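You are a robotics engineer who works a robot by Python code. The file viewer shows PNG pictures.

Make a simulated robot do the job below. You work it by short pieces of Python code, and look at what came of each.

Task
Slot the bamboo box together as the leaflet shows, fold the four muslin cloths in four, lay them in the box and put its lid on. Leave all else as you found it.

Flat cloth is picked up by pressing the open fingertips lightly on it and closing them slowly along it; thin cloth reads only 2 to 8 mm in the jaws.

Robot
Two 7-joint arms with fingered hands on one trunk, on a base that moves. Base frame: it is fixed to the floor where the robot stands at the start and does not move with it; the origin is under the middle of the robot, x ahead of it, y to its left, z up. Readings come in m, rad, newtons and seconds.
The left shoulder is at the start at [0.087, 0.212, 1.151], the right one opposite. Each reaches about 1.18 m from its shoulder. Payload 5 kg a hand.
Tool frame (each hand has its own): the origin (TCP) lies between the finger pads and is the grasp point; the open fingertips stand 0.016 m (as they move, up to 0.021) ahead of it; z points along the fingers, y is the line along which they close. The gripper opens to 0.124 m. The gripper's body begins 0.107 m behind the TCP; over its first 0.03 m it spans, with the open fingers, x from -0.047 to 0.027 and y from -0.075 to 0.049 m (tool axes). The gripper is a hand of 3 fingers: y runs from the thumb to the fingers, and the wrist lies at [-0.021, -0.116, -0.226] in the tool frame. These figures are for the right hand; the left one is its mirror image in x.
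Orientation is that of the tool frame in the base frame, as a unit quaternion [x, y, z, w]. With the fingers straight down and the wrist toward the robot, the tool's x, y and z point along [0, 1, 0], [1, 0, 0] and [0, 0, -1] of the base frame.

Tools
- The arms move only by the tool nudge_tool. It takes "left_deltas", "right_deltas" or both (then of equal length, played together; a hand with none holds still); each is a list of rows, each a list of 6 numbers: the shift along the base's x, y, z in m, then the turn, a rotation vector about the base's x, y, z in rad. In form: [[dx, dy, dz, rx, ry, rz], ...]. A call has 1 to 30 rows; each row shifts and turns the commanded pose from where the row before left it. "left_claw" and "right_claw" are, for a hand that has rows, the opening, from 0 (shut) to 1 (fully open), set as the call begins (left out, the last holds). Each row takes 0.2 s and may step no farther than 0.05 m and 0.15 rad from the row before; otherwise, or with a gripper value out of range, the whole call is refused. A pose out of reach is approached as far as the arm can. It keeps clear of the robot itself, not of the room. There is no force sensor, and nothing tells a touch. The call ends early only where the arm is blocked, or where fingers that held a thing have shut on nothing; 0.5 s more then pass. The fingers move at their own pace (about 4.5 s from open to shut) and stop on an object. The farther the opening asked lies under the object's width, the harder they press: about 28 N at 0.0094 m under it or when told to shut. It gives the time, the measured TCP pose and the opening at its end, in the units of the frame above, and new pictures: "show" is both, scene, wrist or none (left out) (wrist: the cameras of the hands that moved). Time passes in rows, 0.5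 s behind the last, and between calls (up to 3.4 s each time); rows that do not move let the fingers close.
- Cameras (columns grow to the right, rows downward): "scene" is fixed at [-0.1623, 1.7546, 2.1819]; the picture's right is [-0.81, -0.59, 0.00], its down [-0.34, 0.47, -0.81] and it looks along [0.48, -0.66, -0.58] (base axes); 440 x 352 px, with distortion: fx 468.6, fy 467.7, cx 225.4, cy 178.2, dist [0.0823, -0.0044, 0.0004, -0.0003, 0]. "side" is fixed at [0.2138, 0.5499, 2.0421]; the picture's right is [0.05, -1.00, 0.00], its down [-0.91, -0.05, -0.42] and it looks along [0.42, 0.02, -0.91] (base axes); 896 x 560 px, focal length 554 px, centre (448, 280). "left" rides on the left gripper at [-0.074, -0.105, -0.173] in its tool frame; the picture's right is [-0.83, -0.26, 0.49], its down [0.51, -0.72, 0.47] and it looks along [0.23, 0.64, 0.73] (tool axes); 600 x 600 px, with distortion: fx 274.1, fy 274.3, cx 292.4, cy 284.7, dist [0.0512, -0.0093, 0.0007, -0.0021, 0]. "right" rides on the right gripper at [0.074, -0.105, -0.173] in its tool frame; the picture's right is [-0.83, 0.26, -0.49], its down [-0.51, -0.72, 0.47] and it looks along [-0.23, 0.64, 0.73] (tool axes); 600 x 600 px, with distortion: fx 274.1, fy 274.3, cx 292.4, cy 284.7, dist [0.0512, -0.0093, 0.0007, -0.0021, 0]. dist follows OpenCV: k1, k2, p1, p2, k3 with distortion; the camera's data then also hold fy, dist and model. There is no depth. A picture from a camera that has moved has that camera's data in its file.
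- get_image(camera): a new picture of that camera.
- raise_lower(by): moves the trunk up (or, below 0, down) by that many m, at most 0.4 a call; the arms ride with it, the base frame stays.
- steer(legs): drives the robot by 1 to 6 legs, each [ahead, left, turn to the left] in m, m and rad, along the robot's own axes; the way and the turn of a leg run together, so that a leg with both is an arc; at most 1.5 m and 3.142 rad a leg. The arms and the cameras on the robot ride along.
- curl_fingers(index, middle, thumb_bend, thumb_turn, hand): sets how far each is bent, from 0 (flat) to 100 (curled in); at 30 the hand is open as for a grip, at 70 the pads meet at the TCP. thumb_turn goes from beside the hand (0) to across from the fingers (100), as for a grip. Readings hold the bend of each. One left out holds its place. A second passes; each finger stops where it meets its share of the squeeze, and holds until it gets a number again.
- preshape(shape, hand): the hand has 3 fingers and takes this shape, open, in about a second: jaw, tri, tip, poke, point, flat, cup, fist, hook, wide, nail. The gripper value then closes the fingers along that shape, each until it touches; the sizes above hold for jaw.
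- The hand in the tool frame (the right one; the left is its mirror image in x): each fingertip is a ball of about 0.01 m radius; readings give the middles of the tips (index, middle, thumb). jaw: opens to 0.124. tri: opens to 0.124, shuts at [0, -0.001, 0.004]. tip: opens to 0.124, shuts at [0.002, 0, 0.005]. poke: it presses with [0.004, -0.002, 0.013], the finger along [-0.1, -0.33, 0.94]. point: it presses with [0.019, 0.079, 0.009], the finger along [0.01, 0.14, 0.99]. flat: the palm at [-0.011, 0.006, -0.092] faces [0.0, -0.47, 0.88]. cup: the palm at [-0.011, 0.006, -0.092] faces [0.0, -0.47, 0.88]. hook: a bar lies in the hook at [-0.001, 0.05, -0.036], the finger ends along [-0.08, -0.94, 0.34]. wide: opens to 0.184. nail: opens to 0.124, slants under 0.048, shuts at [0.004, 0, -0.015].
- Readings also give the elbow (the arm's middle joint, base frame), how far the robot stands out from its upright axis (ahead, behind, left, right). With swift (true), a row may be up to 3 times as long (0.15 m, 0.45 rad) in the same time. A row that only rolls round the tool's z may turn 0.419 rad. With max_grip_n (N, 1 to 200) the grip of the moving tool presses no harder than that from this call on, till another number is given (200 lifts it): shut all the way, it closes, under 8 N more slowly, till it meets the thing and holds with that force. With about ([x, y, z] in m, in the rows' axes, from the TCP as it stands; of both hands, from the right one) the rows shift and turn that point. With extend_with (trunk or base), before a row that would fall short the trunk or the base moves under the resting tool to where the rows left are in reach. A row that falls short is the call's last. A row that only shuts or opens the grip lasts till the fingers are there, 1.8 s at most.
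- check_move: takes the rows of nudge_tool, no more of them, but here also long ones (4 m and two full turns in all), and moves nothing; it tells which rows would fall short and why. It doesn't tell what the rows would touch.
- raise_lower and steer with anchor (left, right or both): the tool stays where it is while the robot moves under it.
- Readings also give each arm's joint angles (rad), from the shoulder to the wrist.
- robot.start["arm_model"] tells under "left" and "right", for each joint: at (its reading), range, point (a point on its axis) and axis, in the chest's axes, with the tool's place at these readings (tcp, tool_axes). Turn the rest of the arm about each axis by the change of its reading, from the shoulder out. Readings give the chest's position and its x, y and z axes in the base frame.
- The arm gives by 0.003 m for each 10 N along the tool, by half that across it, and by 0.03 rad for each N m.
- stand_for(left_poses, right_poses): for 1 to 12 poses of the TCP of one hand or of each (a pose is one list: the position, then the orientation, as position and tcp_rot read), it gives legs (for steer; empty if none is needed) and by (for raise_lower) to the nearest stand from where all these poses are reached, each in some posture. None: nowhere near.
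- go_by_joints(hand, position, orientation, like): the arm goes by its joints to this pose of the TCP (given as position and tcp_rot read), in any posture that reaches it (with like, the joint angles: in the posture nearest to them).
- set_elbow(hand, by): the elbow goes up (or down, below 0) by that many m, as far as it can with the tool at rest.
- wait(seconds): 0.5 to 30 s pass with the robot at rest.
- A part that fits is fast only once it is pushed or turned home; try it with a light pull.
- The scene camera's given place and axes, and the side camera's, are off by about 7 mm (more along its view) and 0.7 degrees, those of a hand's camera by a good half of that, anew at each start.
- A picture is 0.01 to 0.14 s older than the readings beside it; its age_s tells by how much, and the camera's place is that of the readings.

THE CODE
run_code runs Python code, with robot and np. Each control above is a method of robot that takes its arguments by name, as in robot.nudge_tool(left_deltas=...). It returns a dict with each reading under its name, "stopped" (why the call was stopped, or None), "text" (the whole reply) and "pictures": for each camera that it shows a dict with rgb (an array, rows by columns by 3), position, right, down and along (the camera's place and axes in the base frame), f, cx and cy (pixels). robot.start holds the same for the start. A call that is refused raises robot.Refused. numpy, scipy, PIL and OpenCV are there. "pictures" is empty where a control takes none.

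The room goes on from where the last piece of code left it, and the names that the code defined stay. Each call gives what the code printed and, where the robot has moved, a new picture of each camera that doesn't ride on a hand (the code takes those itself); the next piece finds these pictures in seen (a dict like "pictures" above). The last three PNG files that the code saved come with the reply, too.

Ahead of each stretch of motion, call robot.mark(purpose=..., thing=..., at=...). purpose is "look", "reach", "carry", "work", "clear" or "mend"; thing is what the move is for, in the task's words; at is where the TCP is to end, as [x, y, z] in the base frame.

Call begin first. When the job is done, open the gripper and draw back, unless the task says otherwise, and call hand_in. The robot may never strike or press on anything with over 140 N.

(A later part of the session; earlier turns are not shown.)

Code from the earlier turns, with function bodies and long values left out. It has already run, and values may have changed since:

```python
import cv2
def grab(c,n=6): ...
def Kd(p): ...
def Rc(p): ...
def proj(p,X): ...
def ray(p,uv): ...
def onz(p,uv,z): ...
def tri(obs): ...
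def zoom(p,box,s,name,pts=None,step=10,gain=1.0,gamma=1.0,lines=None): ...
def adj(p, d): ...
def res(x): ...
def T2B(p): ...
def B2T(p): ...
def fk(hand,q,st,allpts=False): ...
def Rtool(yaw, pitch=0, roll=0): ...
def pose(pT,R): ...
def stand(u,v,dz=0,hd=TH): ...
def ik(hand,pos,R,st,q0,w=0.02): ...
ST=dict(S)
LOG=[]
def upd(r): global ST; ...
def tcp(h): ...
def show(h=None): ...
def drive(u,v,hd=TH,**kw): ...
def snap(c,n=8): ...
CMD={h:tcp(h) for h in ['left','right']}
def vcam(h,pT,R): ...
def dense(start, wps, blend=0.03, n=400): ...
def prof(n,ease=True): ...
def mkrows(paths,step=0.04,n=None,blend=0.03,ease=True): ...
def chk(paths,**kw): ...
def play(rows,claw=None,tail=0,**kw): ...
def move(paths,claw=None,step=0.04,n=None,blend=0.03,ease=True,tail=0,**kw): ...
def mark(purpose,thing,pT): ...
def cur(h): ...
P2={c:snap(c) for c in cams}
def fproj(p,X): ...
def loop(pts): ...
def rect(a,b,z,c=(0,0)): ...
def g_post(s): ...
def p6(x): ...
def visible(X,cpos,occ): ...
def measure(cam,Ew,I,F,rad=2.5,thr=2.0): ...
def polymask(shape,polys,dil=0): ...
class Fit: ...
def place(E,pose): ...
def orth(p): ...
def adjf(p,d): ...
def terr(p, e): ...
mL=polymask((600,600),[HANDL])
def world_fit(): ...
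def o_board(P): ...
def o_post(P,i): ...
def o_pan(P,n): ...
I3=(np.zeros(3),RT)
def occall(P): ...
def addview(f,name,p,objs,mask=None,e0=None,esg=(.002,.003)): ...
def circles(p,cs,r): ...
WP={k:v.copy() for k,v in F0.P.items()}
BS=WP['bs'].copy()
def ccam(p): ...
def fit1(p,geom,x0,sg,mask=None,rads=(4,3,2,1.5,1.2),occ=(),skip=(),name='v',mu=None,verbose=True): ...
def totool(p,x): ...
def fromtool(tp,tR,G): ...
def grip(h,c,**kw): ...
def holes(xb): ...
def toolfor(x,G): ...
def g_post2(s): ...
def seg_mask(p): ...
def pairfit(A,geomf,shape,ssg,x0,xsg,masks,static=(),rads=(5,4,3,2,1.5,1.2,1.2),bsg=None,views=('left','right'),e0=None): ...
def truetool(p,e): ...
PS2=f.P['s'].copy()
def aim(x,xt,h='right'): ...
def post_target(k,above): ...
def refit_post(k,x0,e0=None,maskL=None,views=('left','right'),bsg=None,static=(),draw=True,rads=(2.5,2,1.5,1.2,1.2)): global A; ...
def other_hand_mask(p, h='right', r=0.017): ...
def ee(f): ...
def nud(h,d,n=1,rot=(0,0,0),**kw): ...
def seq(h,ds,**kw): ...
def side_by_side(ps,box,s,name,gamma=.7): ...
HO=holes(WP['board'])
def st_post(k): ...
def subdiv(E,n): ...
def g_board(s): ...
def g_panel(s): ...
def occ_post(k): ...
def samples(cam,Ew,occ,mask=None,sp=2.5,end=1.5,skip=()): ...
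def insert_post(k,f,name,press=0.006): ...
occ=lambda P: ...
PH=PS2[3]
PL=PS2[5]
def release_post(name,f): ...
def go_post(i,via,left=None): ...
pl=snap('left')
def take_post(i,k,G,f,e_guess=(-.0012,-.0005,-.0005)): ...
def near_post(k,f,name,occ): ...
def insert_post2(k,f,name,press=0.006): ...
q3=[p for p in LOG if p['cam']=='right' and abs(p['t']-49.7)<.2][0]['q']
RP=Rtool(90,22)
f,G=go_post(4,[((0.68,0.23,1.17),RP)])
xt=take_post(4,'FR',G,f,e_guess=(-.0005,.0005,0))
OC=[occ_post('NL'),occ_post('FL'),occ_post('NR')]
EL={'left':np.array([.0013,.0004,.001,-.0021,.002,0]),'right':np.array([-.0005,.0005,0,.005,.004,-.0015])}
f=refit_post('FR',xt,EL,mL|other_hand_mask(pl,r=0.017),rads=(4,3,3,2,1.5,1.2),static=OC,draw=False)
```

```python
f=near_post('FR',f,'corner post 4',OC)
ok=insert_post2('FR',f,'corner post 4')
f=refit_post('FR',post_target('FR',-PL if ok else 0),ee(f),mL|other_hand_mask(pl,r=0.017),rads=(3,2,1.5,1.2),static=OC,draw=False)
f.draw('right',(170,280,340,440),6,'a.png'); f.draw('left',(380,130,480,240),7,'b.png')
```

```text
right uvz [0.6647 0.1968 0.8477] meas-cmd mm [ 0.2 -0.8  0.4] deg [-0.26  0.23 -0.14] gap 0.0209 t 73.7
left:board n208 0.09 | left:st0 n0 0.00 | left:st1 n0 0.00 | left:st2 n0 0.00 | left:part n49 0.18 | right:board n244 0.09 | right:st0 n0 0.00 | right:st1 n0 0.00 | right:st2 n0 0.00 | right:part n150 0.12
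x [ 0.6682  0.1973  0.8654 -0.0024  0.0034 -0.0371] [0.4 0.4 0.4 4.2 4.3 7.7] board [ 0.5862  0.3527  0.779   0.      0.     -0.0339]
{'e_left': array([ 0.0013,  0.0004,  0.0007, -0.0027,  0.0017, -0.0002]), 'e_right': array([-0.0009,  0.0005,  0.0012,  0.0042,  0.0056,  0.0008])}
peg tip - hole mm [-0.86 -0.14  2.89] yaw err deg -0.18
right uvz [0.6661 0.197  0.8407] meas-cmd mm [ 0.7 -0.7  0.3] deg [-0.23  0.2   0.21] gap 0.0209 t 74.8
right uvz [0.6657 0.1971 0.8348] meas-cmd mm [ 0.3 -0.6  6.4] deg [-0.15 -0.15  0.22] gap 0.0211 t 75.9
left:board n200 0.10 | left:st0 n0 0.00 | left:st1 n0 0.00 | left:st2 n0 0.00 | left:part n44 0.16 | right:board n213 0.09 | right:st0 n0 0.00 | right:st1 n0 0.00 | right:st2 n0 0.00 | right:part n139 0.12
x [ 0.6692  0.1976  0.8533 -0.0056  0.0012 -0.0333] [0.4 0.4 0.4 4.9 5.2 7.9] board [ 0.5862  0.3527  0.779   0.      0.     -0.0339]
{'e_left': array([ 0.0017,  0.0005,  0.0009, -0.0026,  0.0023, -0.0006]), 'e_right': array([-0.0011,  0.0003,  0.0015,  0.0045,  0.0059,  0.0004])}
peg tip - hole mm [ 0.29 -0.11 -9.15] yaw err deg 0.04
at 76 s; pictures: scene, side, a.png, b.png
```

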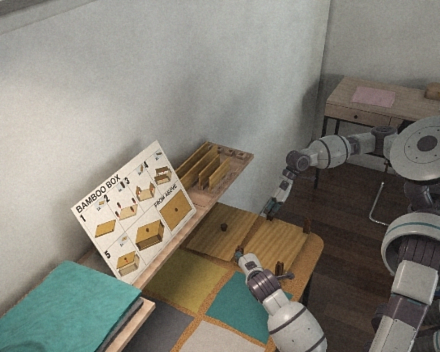

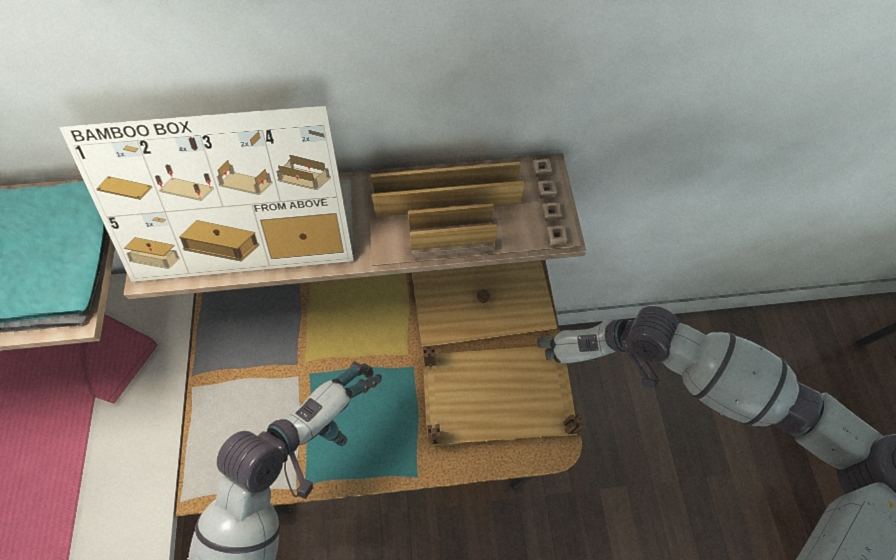

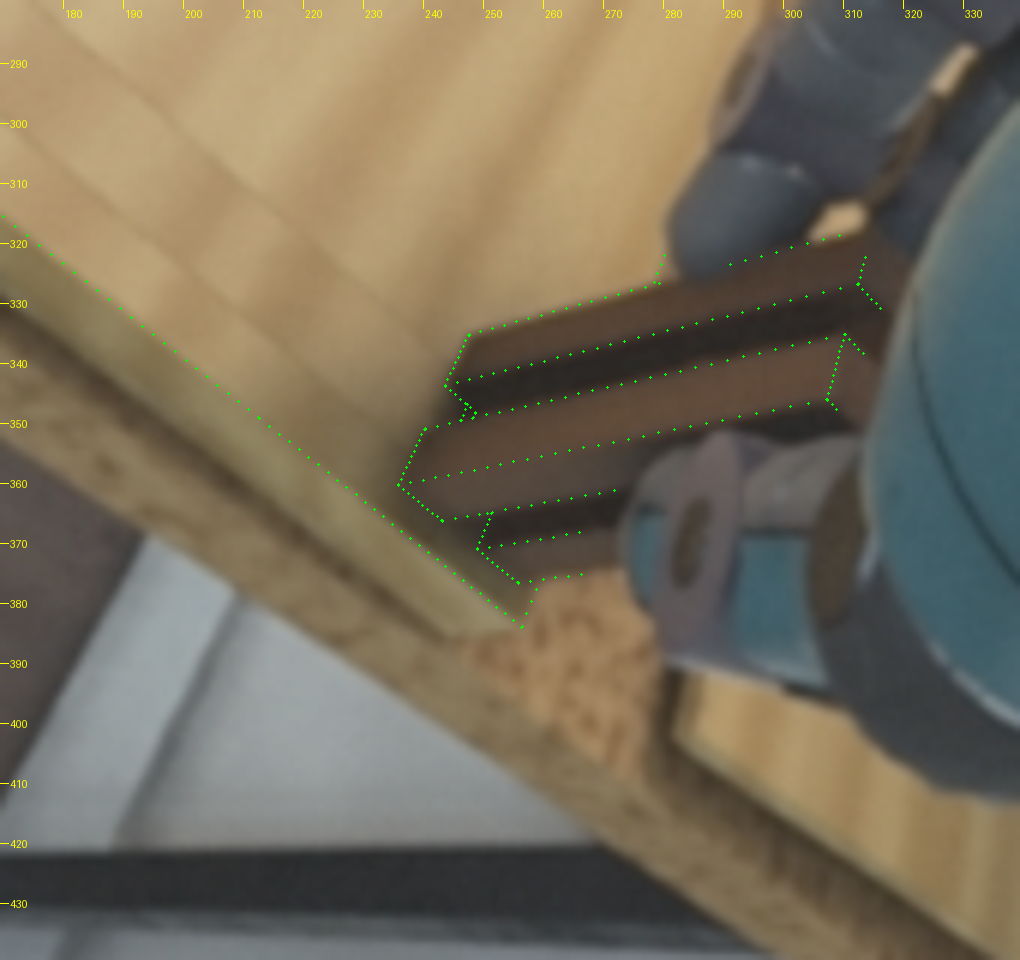

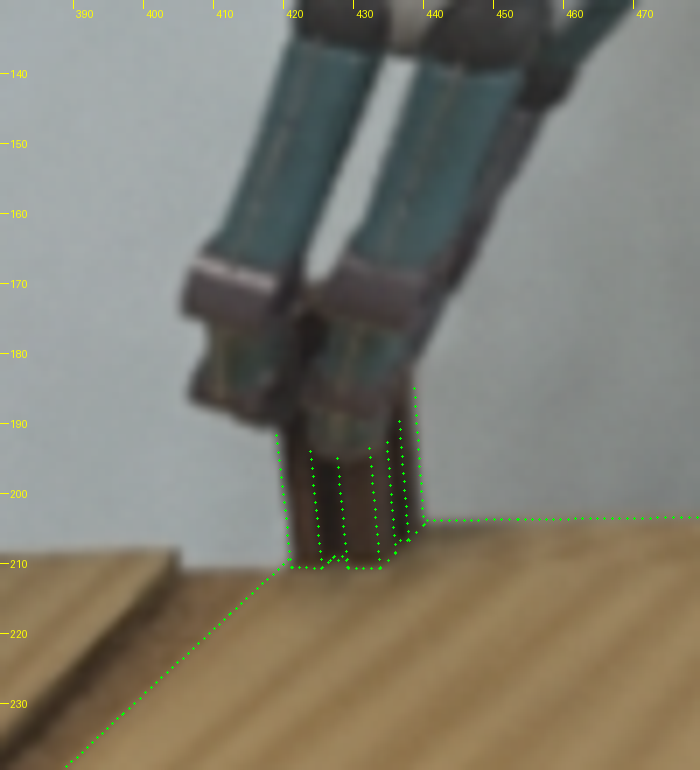

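```python
release_post('corner post 4',f)
pL=[p for p in LOG if p['cam']=='left' and abs(p['t']-43.3)<.2][-1]; pR=[p for p in LOG if p['cam']=='right' and abs(p['t']-43.3)<.2][-1]
cam=terr(ccam(pL),np.array([.0009,0,.0008,-.0025,.0022,-.0005]))
def on_tool_x(cam,uv,tp,tR,x):
    v=ray(cam,uv)@tR; o=(cam['position']-tp)@tR; return o+v*((x-o[0])/v[:,0])[:,None]
print(on_tool_x(cam,[(361.5,267.5),(357.5,255),(385.5,236)],pR['tp']+T2B([-.0008,-.0003,0]),pR['tR'],0.018),pR['tips'])
zoom(pL,(300,150,420,300),8,'a.png',gamma=.55,pts=fproj(cam,pR['tips']@pR['tR'].T+pR['tp']))
# right camera view of own index finger discs
cam=ccam(pR); print(on_tool_x(cam,[(293,291),(311,258),(283.5,370)],pR['tp'],pR['tR'],0.019))
zoom(pR,(250,200,400,420),5,'b.png',gamma=.55)
```

```text
right uvz [0.6654 0.1969 0.8354] meas-cmd mm [ 0.1 -0.8  1.6] deg [-0.13  0.08  0.26] gap 0.0211 t 76.4
right uvz [0.6655 0.197  0.8341] meas-cmd mm [ 0.1 -0.7  0.3] deg [-0.23  0.2   0.24] gap 0.0412 t 77.8
[[ 0.018   0.0242 -0.0069]
 [ 0.018   0.0314 -0.034 ]
 [ 0.018  -0.0207 -0.0319]] [[ 0.0091  0.0182  0.0048]
 [-0.0146  0.019   0.0042]
 [ 0.     -0.022   0.0031]]
[[ 0.019   0.0376 -0.0028]
 [ 0.019   0.0651 -0.0189]
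 [ 0.019  -0.0403 -0.0339]]
at 78 s; pictures: scene, side, a.png, b.png
```

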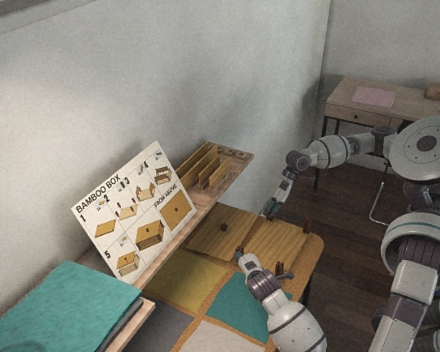

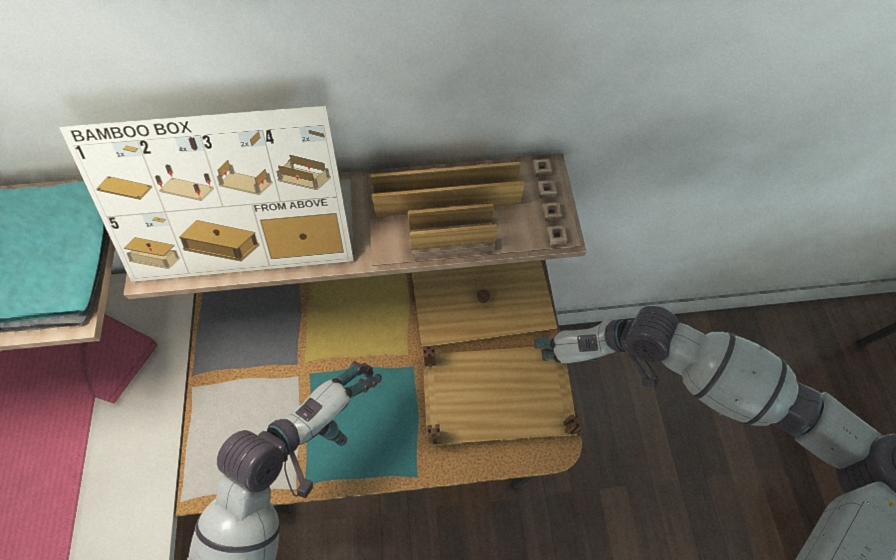

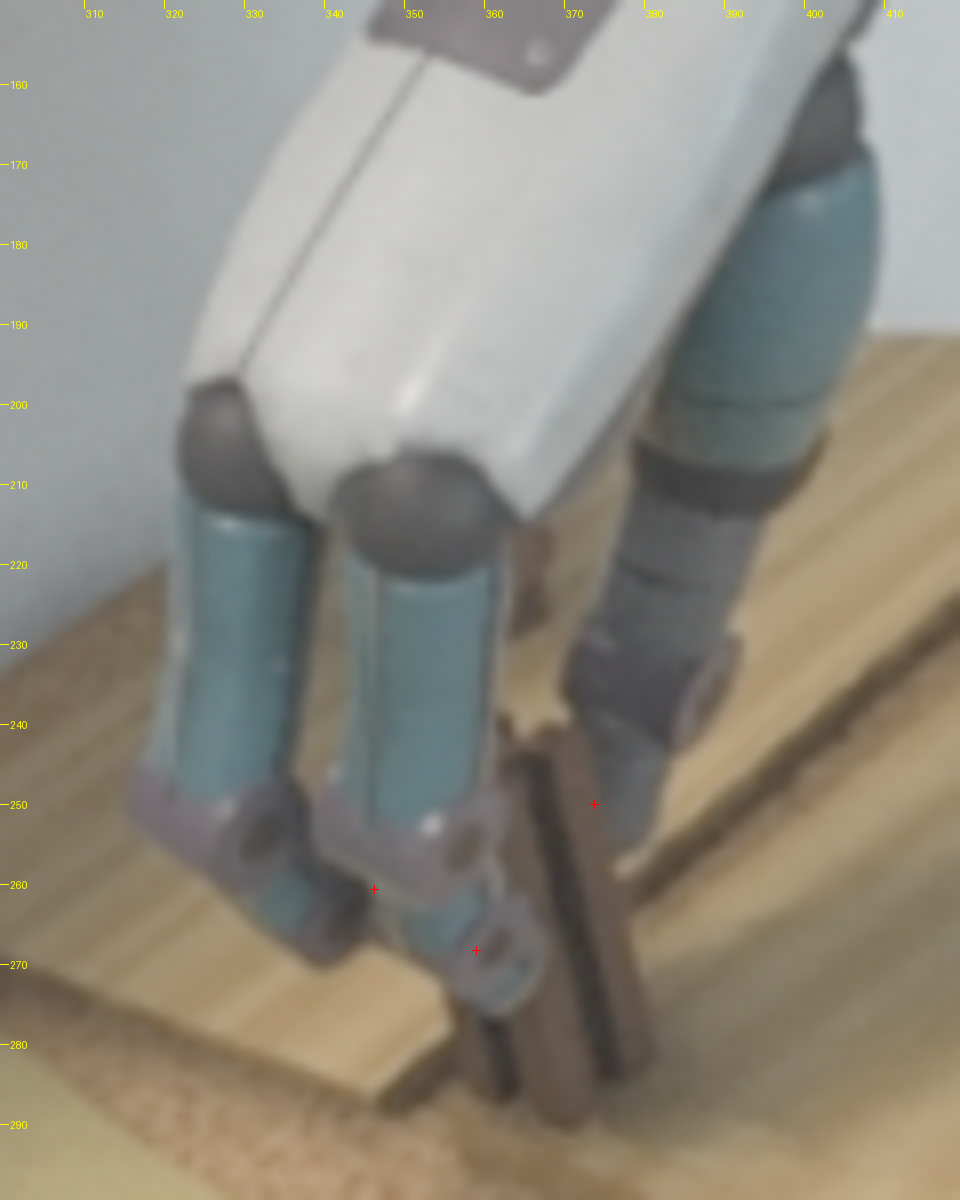

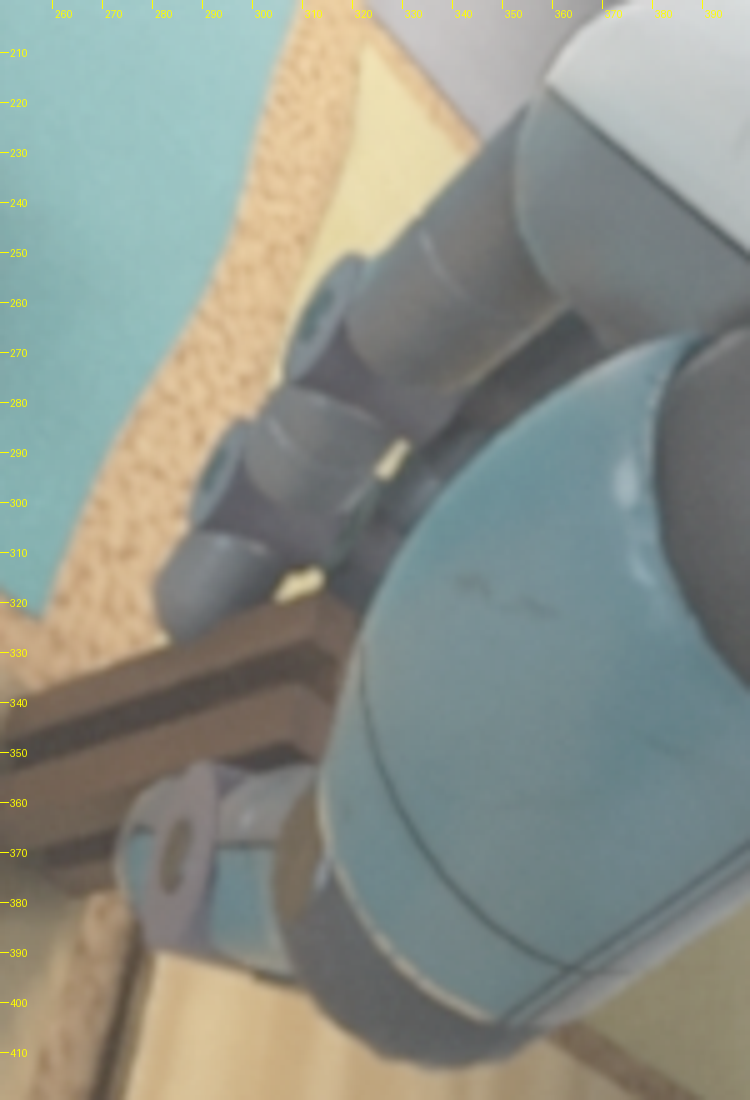

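```python
cl=terr(ccam(pL),np.array([.0009,0,.0008,-.0025,.0022,-.0005])); cr=terr(ccam(pR),np.array([-.0008,-.0003,-.0002,.0005,.0019,-.0025]))
tp,tR=truetool(pR,np.array([-.0008,-.0003,-.0002,.0005,.0019,-.0025]))
for n,a,b in[('DIP',(361.5,267.5),(293,294)),('PIP',(357.5,255),(313.5,263)),('thumb',(388,235),(284,371))]:
    X,e=tri([(cl,a),(cr,b)]); print(n,(X-tp)@tR,e)
```

```text
DIP [ 0.0211  0.0276 -0.0116] [array([-0.1, -0. ]), array([-0.1, -0. ])]
PIP [ 0.024   0.0373 -0.0414] [array([0.1, 0.1]), array([0.2, 0. ])]
thumb [ 0.0125 -0.0347 -0.0217] [array([0.7, 0.5]), array([1.9, 0.1])]
at 78 s; pictures: none, as the robot has not moved
```

```python
SS=WP['ss'].copy(); GS=g_panel([SS[0],SS[1],SS[3]]); GL=g_panel([SS[0],SS[2],SS[3]])
R0t=Rtool(0)
mR10=polymask((600,600),[[(600,232),(560,222),(470,214),(400,192),(365,200),(318,240),(290,280),(277,320),(272,345),(268,375),(275,395),(305,405),(345,415),(380,400),(440,358),(490,435),(600,510)]])
def rack_occ(rest): return [(p6(WP[n]+[0,0,WP['sz'][0],0,0,0]),(GS if n[0]=='S' else GL)[1]) for n in rest]+[(I3,[((0.775,0.177,1.07),(1.008,1.08,1.096)),((0.79,0.357,1.09),(0.955,0.513,1.116))])]
def go_panel(n,via,rest,name,left=None):
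    g=np.array([WP[n][0]-0.0008,0.4357+0.003,1.160])
    p0,R0=cur('right')
    paths={'right':[(p0+[0,0,0.07],R0)]+via+[((g[0]-0.03,g[1]-0.01,1.225),R0t),((g[0],g[1],1.205),R0t),(g,R0t)]}
    if left: paths['left']=[left]
    rows=mkrows(paths,blend=0.03)
    r=robot.check_move(**{h+'_deltas':v.tolist() for h,v in rows.items()})
    assert 'every row' in r['text'],r['text']
    # come down the last part from rest above the panel
    paths['right']=paths['right'][:-1]
    mark('reach',name,g)
    rows=mkrows(paths,blend=0.03)
    play({h:v[:3] for h,v in rows.items()},) if False else None
    return paths,g
paths,g=go_panel('S1',[((0.68,0.32,1.17),Rtool(45,10))],['S2','L1','L2'],'first short panel')
def run_with_late_claw(paths,c,k=3,h='right',blend=0.03,extra=None):
    rows=mkrows(paths,blend=blend)
    if extra is not None: rows={hh:np.r_[v,extra if hh==h else np.zeros_like(extra)] for hh,v in rows.items()}
    play({hh:v[:k] for hh,v in rows.items()}); return play({hh:v[k:] for hh,v in rows.items()},claw={h:c})
# the fingers must first clear the post, then narrow on the way
p0,R0=cur('right'); move({'right':[(p0+[0,0,0.04],R0)]},n=2)
move(paths,claw={'right':0.020/0.124})
p=snap('right'); zoom(p,(0,100,500,500),3,'a.png',gamma=.7,step=20)
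f=fit1(p,GS,WP['S1']+[0,0,WP['sz'][0],0,0,0],[.002,.002,.0015,1e-8,.01,.005],mR10,occ=rack_occ(['S2','L1','L2']),rads=(2,1.5,1.2,1.2)); print(f.P['x'],f.sd['x'])
f.draw('v',(100,200,450,500),4,'a.png')
```

```text
right uvz [0.666  0.1968 0.8741] meas-cmd mm [ 0.7 -0.9  0.3] deg [-0.23  0.2   0.24] gap 0.0412 t 78.7
right uvz [0.8029 0.4378 1.206 ] meas-cmd mm [ 0.4 -0.9  1. ] deg [-0.07  0.09 -0.03] gap 0.0209 t 82.7
v n86 0.08
[ 0.8032  0.436   1.1709  0.     -0.0002 -0.0013] [0.0007 0.0002 0.0013 0.     0.0095 0.0028]
at 83 s; pictures: scene, side, a.png
```

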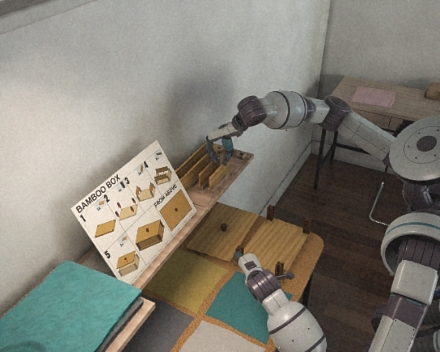

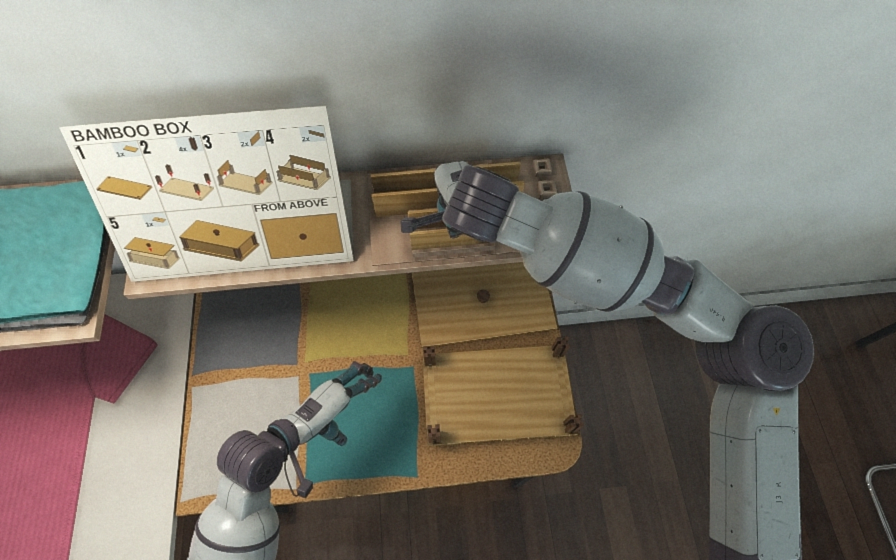

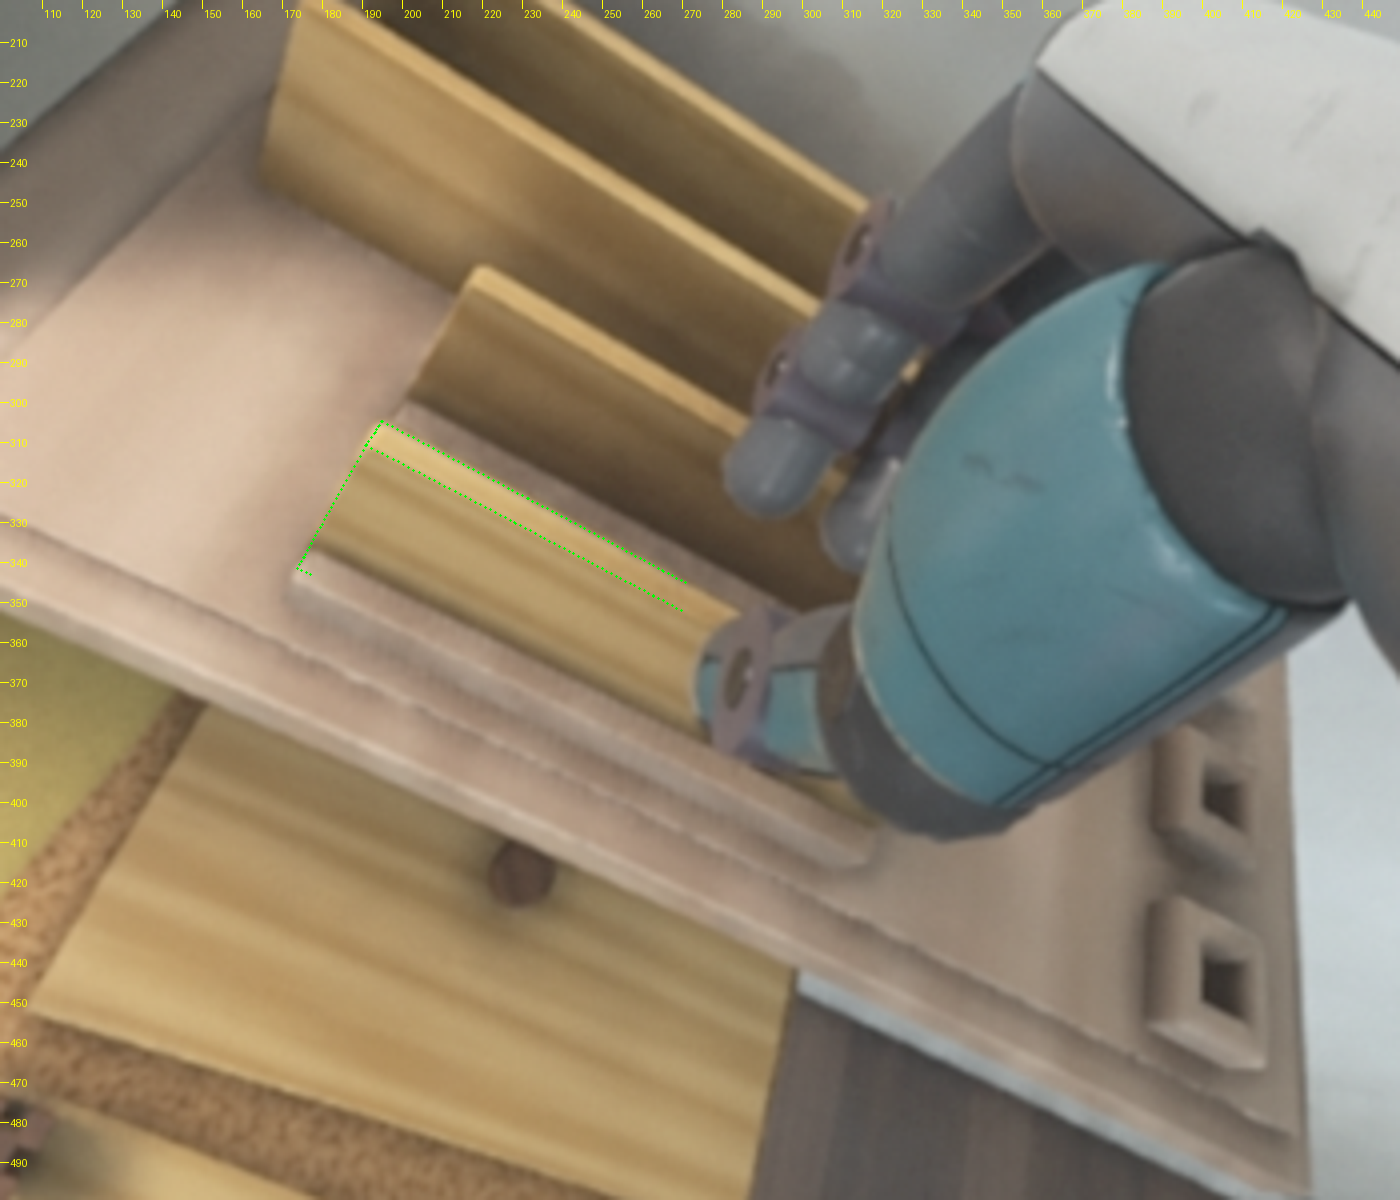

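```python
g=np.array([0.8036,0.4392,1.159])
mark('reach','first short panel',g)
move({'right':[(g,R0t)]},step=0.018)
grip('right',0.0); print(ST['right_fingertips'])
p=snap('right')
f=fit1(p,GS,f.P['x'],[.002,.001,.001,.005,.04,.02],mR10,occ=rack_occ(['S2','L1','L2']),rads=(3,2,1.5,1.2,1.2)); print(f.P['x'],f.sd['x'])
f.draw('v',(150,230,400,450),5,'a.png')
```

```text
right uvz [0.8034 0.4386 1.16  ] meas-cmd mm [-0.2 -0.6  1. ] deg [-0.09 -0.07  0.04] gap 0.0207 t 83.9
right uvz [0.8037 0.4387 1.1595] meas-cmd mm [ 0.1 -0.5  0.5] deg [-0.09 -0.07  0.13] gap 0.0027 t 85.7
[[0.0081, 0.0098, 0.0041], [-0.0153, 0.0103, 0.0044], [-0.0001, -0.0102, 0.003]]
v n85 0.24
[ 0.8035  0.4359  1.1717  0.0002  0.0247 -0.0042] [0.0007 0.0002 0.0009 0.0036 0.0077 0.0057]
at 86 s; pictures: scene, side, a.png
```

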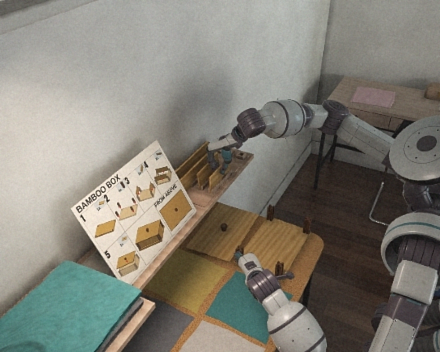

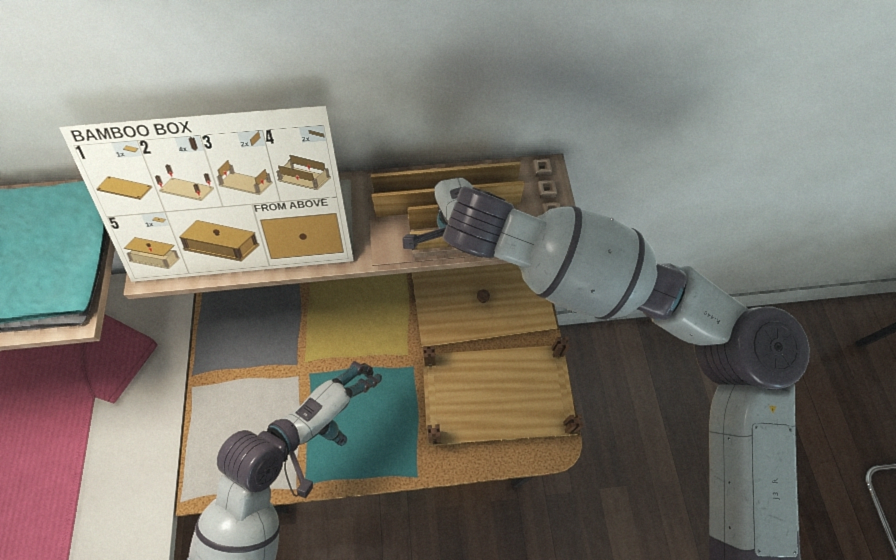

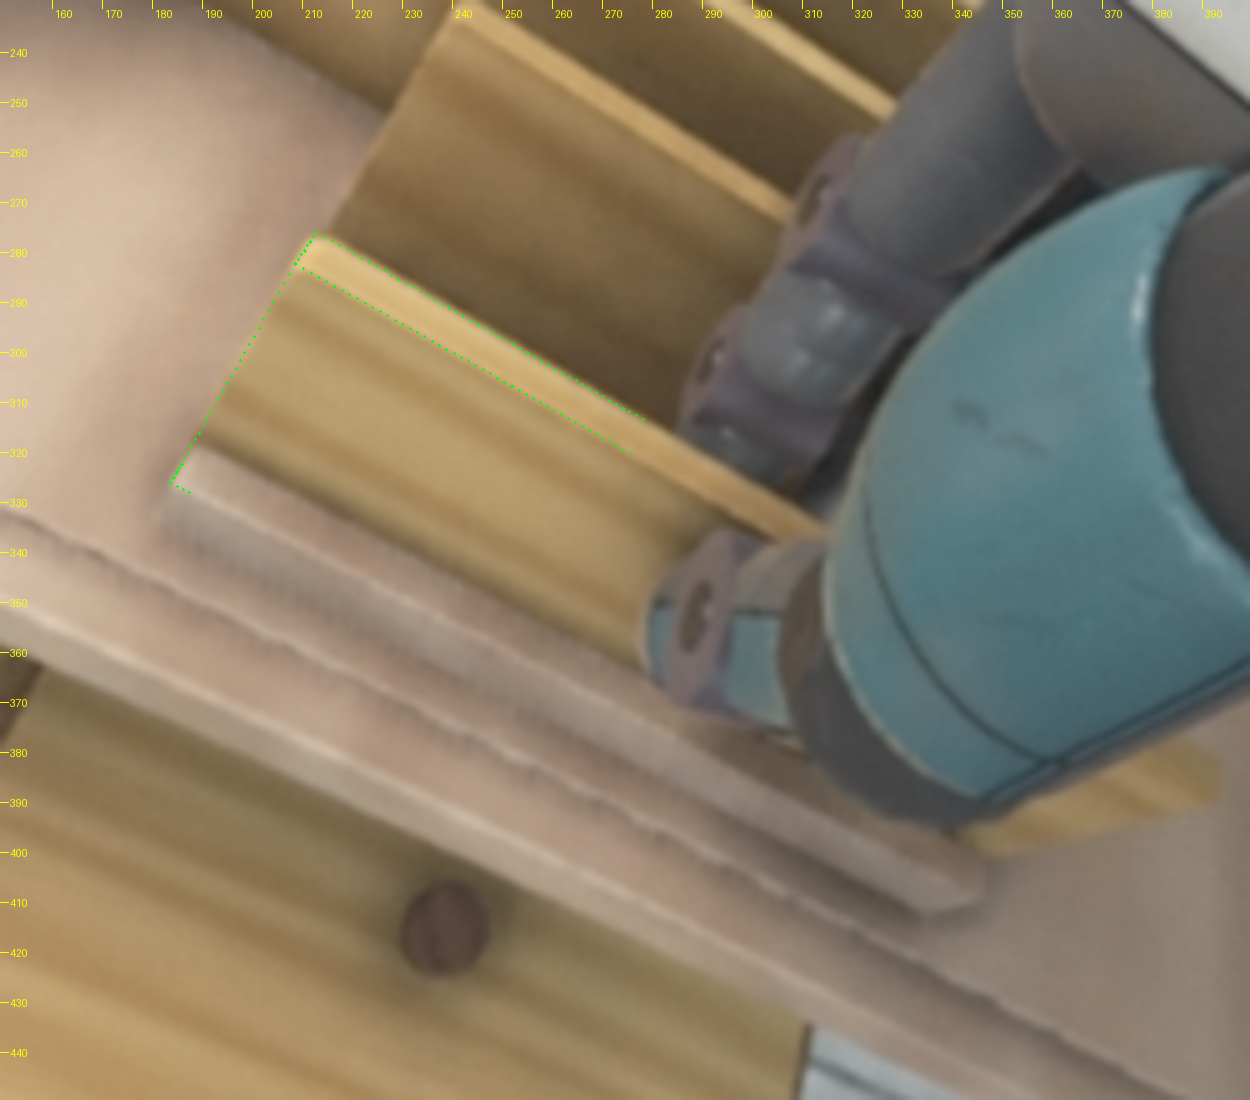

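```python
Gp=totool(p,f.P['x']); BY=WP['board'][5]; ZB=0.779; PANH=SS[3]
PX={k:np.r_[HO[k]+[0,0,PH+.0003],0,0,BY] for k in HO}
SLOT={'left':('NL','FL'),'right':('NR','FR'),'far':('FR','FL'),'near':('NR','NL')}
def slot_target(s,above,PXs=None):
    PXs=PXs or PX; a,b=[PXs[k] for k in SLOT[s]]
    def mouth(x,to):
        t,R=p6(x); ax=R[:,0] if s in('left','right') else R[:,1]
        if ax@(T2B(to[:3])-t)<0: ax=-ax
        return B2T(t+ax*0.0095)
    ma,mb=mouth(a,b),mouth(b,a); c=(ma+mb)/2; d=mb-ma
    yaw=np.arctan2(d[1],d[0])+(np.pi/2 if s in('left','right') else -np.pi/2)
    return np.r_[c[:2],ZB+PH+above+PANH,0,0,yaw]
def carry_panel(s,G,name,via,e_guess,above=0.012):
    xt=slot_target(s,above); hov=toolfor(xt,G); hov=(hov[0]-np.array(e_guess),hov[1])
    p0,R0=cur('right')
    paths={'right':[(p0+[-0.003,0,0.048],R0)]+[(v[0],hov[1] if v[1] is None else v[1]) for v in via]+[(hov[0]+[0,0,0.04],hov[1]),hov]}
    r=robot.check_move(right_deltas=mkrows(paths,blend=0.04)['right'].tolist())
    assert 'every row' in r['text'],r['text']
    mark('carry',name,hov[0])
    up=np.array([[0,0,.005,0,0,0],[0,0,.010,0,0,0],[0,0,.018,0,0,0]])
    keep=CMD['right']; CMD['right']=(keep[0]+[0,0,.033],keep[1]); rows=mkrows(paths,blend=0.04)['right']; CMD['right']=keep
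    play({'right':np.r_[up,rows]}); return xt
xt=carry_panel('left',Gp,'first short panel',[((0.70,0.45,1.21),Rtool(15)),((0.60,0.49,1.09),None)],(-.0005,-.0007,-.001))
A={c:snap(c) for c in['left','right','side']}
zoom(A['right'],(50,150,500,520),3,'a.png',gamma=.7,step=20); zoom(A['left'],(280,100,600,400),4,'b.png',gamma=.7,step=20)
```

```text
right uvz [0.5901 0.5058 0.9279] meas-cmd mm [ 1.  -0.5  0.3] deg [0.14 0.34 0.28] gap 0.0025 t 90.7
at 91 s; pictures: scene, side, a.png, b.png
```

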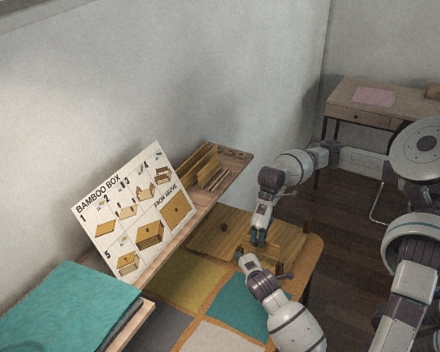

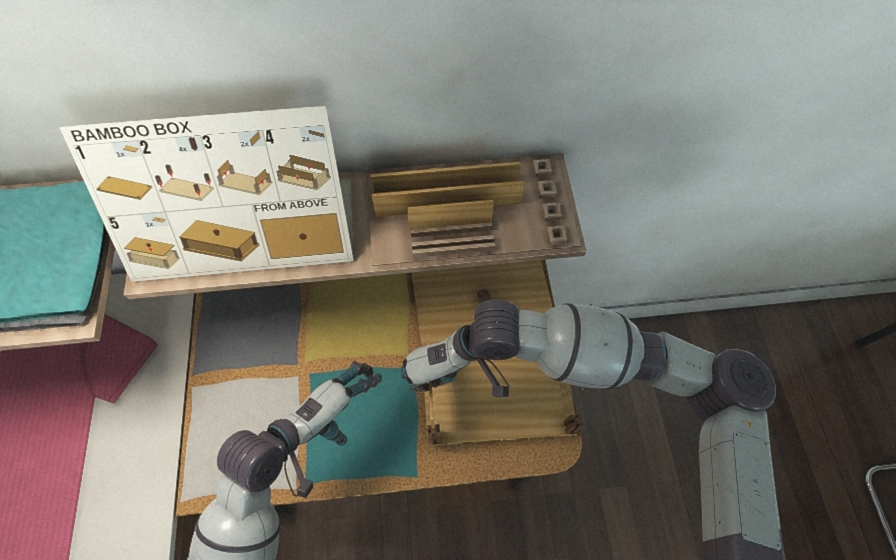

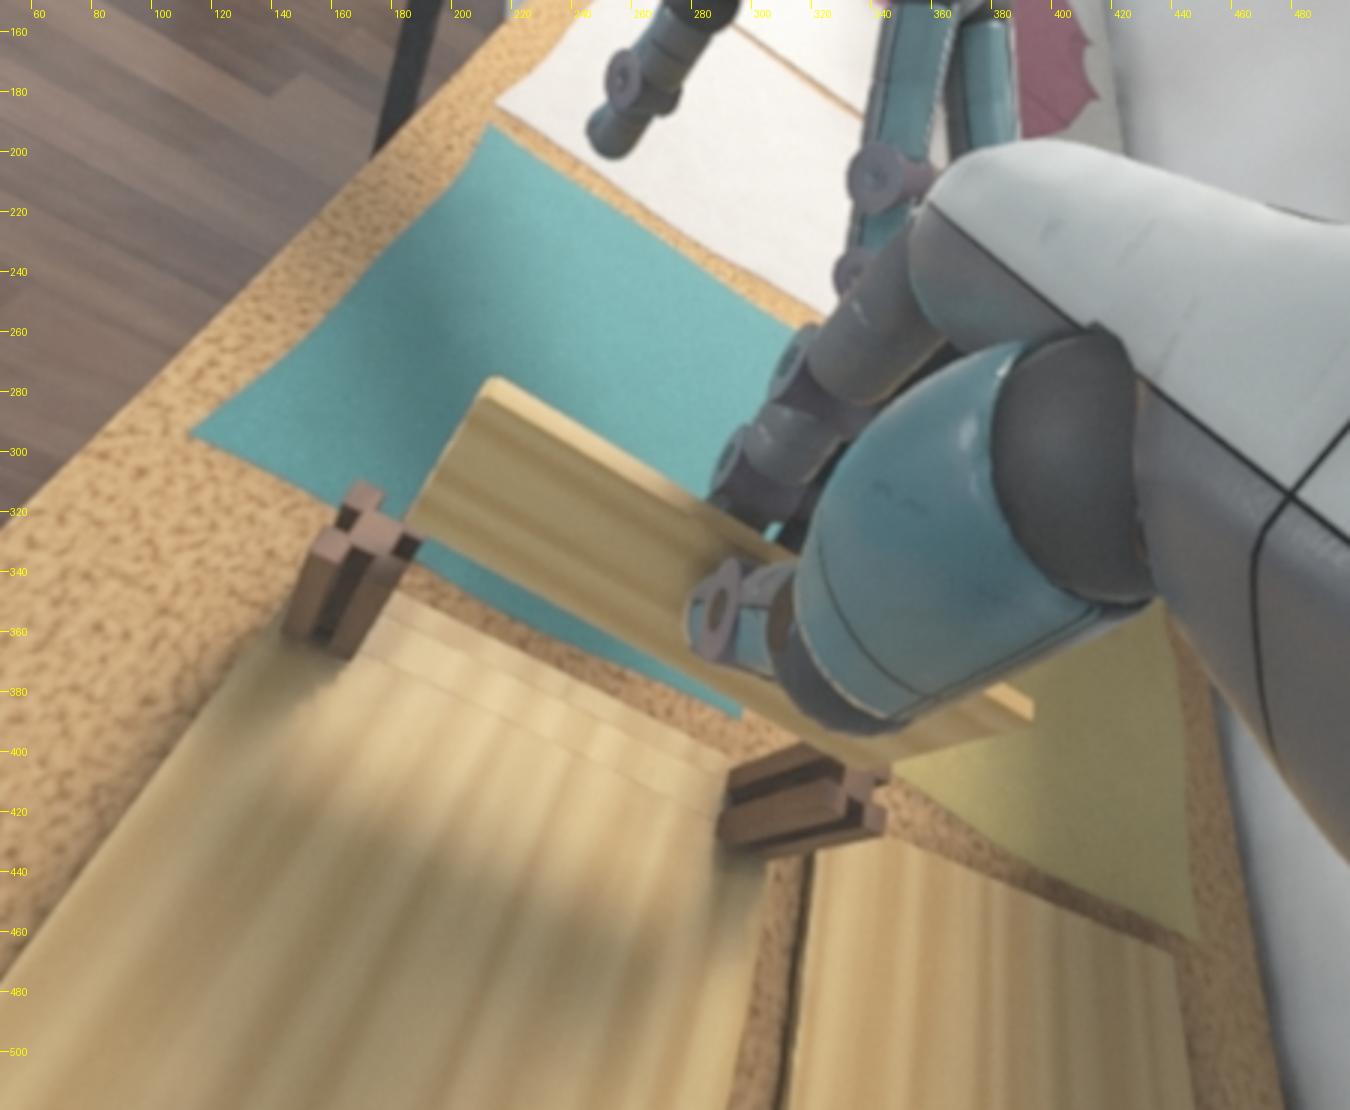

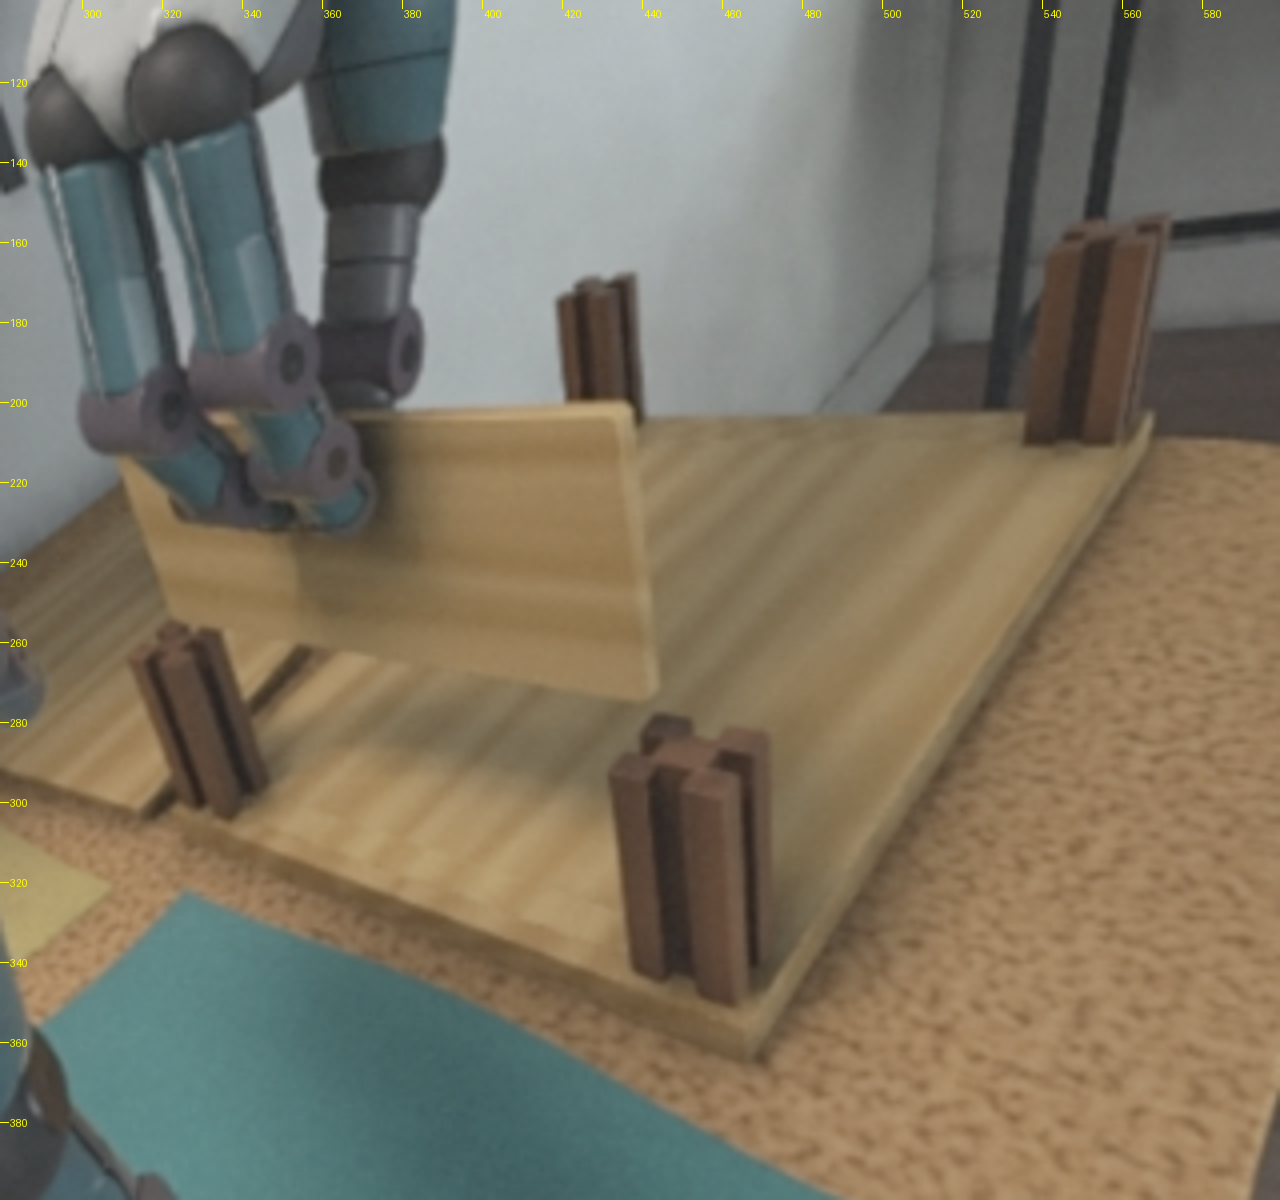

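```python
mR3=polymask((600,600),[[(600,232),(560,222),(470,214),(400,192),(365,200),(312,255),(283,305),(281,320),(308,330),(312,335),(285,331),(275,350),(277,368),(308,382),(325,395),(345,399),(380,385),(440,358),(490,435),(600,510)]])
def other_hand_mask(p,h='right',grow=0.003):
    tp,tR=tcp(h); tips=np.array(ST[h+'_fingertips']); m=np.zeros(p['rgb'].shape[:2],np.uint8); cam=ccam(p); sx=1 if h=='right' else -1
    chains=[([tips[0],tips[0]+[.002*sx,.010,-.016],tips[0]+[.004*sx,.02,-.046],[.016*sx,.036,-.10]],[.010,.014,.016,.016]),([tips[1],tips[1]+[-.002*sx,.010,-.016],tips[1]+[-.004*sx,.02,-.046],[-.024*sx,.036,-.10]],[.010,.014,.016,.016]),([tips[2],tips[2]+[0,-.013,-.025],[0,-.045,-.07],[0,-.055,-.12]],[.011,.016,.018,.024]),([[-.005*sx,.01,-.125],[-.01*sx,-.03,-.15],[-.02*sx,-.11,-.22]],[.04,.045,.06])]
    for ch,rs in chains:
        ch=np.array(ch,float)
        for i in range(len(ch)-1):
            for s in np.linspace(0,1,12):
                X=tp+tR@(ch[i]+(ch[i+1]-ch[i])*s)
                if (X-cam['position'])@cam['along']>0.08: cv2.fillPoly(m,[circles(cam,[X],rs[i]+(rs[i+1]-rs[i])*s+grow)[0].round().astype(np.int32)],1)
    return m>0
PLACED={}   # slot -> pose of panels that are in
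PSH={'S':np.array([SS[0],SS[1],SS[3]]),'L':np.array([SS[0],SS[2],SS[3]])}
def g_post3():
    return g_post2(PS2)[0][:52],g_post2(PS2)[1][:5]
GP3=g_post3()
def panelfit(s,x0,e0,rads=(4,3,2,1.5,1.2,1.2),free_shape=False,fresh=True,views=('left','right'),xsg=(.003,.003,.002,.015,.04,.02),drawn=True):
    global A,PX
    if fresh: A={c:snap(c) for c in views}
    kind='S' if s in('left','right') else 'L'
    f=Fit(); f.par('x',x0,xsg); f.par('s',PSH[kind],[.0004,.001,.001] if free_shape else 1e-8); f.par('board',WP['board'],[.001,.001,1e-8,1e-8,1e-8,.003])
    for k in HO: f.par(k,PX[k],[.0007,.0007,.0004,.004,.004,.02])
    Eb,Bb=g_board(BS)
    occ=lambda P:[(p6(P['x']),g_panel(P['s'])[1]),(p6(P['board']),Bb)]+[(p6(P[k]),GP3[1]) for k in HO]+[(p6(x),g_panel(PSH['S' if ss in('left','right') else 'L'])[1]) for ss,x in PLACED.items()]
    masks={'right':mR3,'left':mL|other_hand_mask(A['left']) if 'left' in A else None}
    for c in views:
        cam=ccam(A[c]); f.par('e_'+c,e0[c],np.repeat((.0025,.004),3),np.zeros(6)); camf=lambda P,cam=cam,c=c:terr(cam,P['e_'+c])
        f.term(c+':board',camf,lambda P:place(Eb[:20],p6(P['board'])),occ,masks[c])
        for k in HO: f.term(c+':'+k,camf,lambda P,k=k:place(GP3[0],p6(P[k])),occ,masks[c])
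        f.term(c+':part',camf,lambda P:place(g_panel(P['s'])[0],p6(P['x'])),occ,masks[c])
    f.run(rads)
    print('x',f.P['x'],(f.sd['x']*1e3).round(1),'shape',f.P['s'],'board',f.P['board']); print(ee(f))
    t,R=p6(f.P['x']); L,Hh=f.P['s'][1:]
    for k in SLOT[s]:
        tk,Rk=p6(f.P[k]); e=min([t+R@[0,sg*L/2,-Hh] for sg in(1,-1)],key=lambda X:np.linalg.norm((X-tk)[:2]))
        loc=(e-tk)@Rk*1e3; print(k,'post',f.P[k],'panel corner in post frame mm',loc.round(2))
    return f
EP={'left':np.array([.0012,.0004,.001,-.0023,.002,0]),'right':np.array([-.001,-.0007,-.0005,0,.002,-.002])}
f=panelfit('left',xt,EP,free_shape=True,fresh=False)
f.draw('right',(120,250,420,450),5,'a.png'); f.draw('left',(290,180,490,370),7,'b.png')
```

```text
left:board n176 0.11 | left:FL n120 0.12 | left:FR n77 0.14 | left:NL n195 0.09 | left:NR n168 0.24 | left:part n95 0.19 | right:board n177 0.08 | right:FL n124 0.12 | right:FR n0 0.00 | right:NL n150 0.16 | right:NR n0 0.00 | right:part n159 0.15
x [ 0.5909  0.504   0.9372  0.0389 -0.0106  1.5333] [0.5 0.5 0.3 3.1 3.2 2.1] shape [0.005  0.162  0.0699] board [ 0.5861  0.3527  0.779   0.      0.     -0.035 ]
{'left': array([ 0.0019,  0.0003,  0.0004, -0.0036,  0.0015, -0.0004]), 'right': array([-0.0011, -0.0008,  0.0008,  0.001 ,  0.0046,  0.0014])}
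NL post [ 0.5036  0.5083  0.8532 -0.0006 -0.0023 -0.0201] panel corner in post frame mm [ 5.11  1.   15.73]
FL post [ 0.679   0.5022  0.8534 -0.0019 -0.0007 -0.0151] panel corner in post frame mm [-8.48  0.93 12.52]
at 91 s; pictures: a.png, b.png
```

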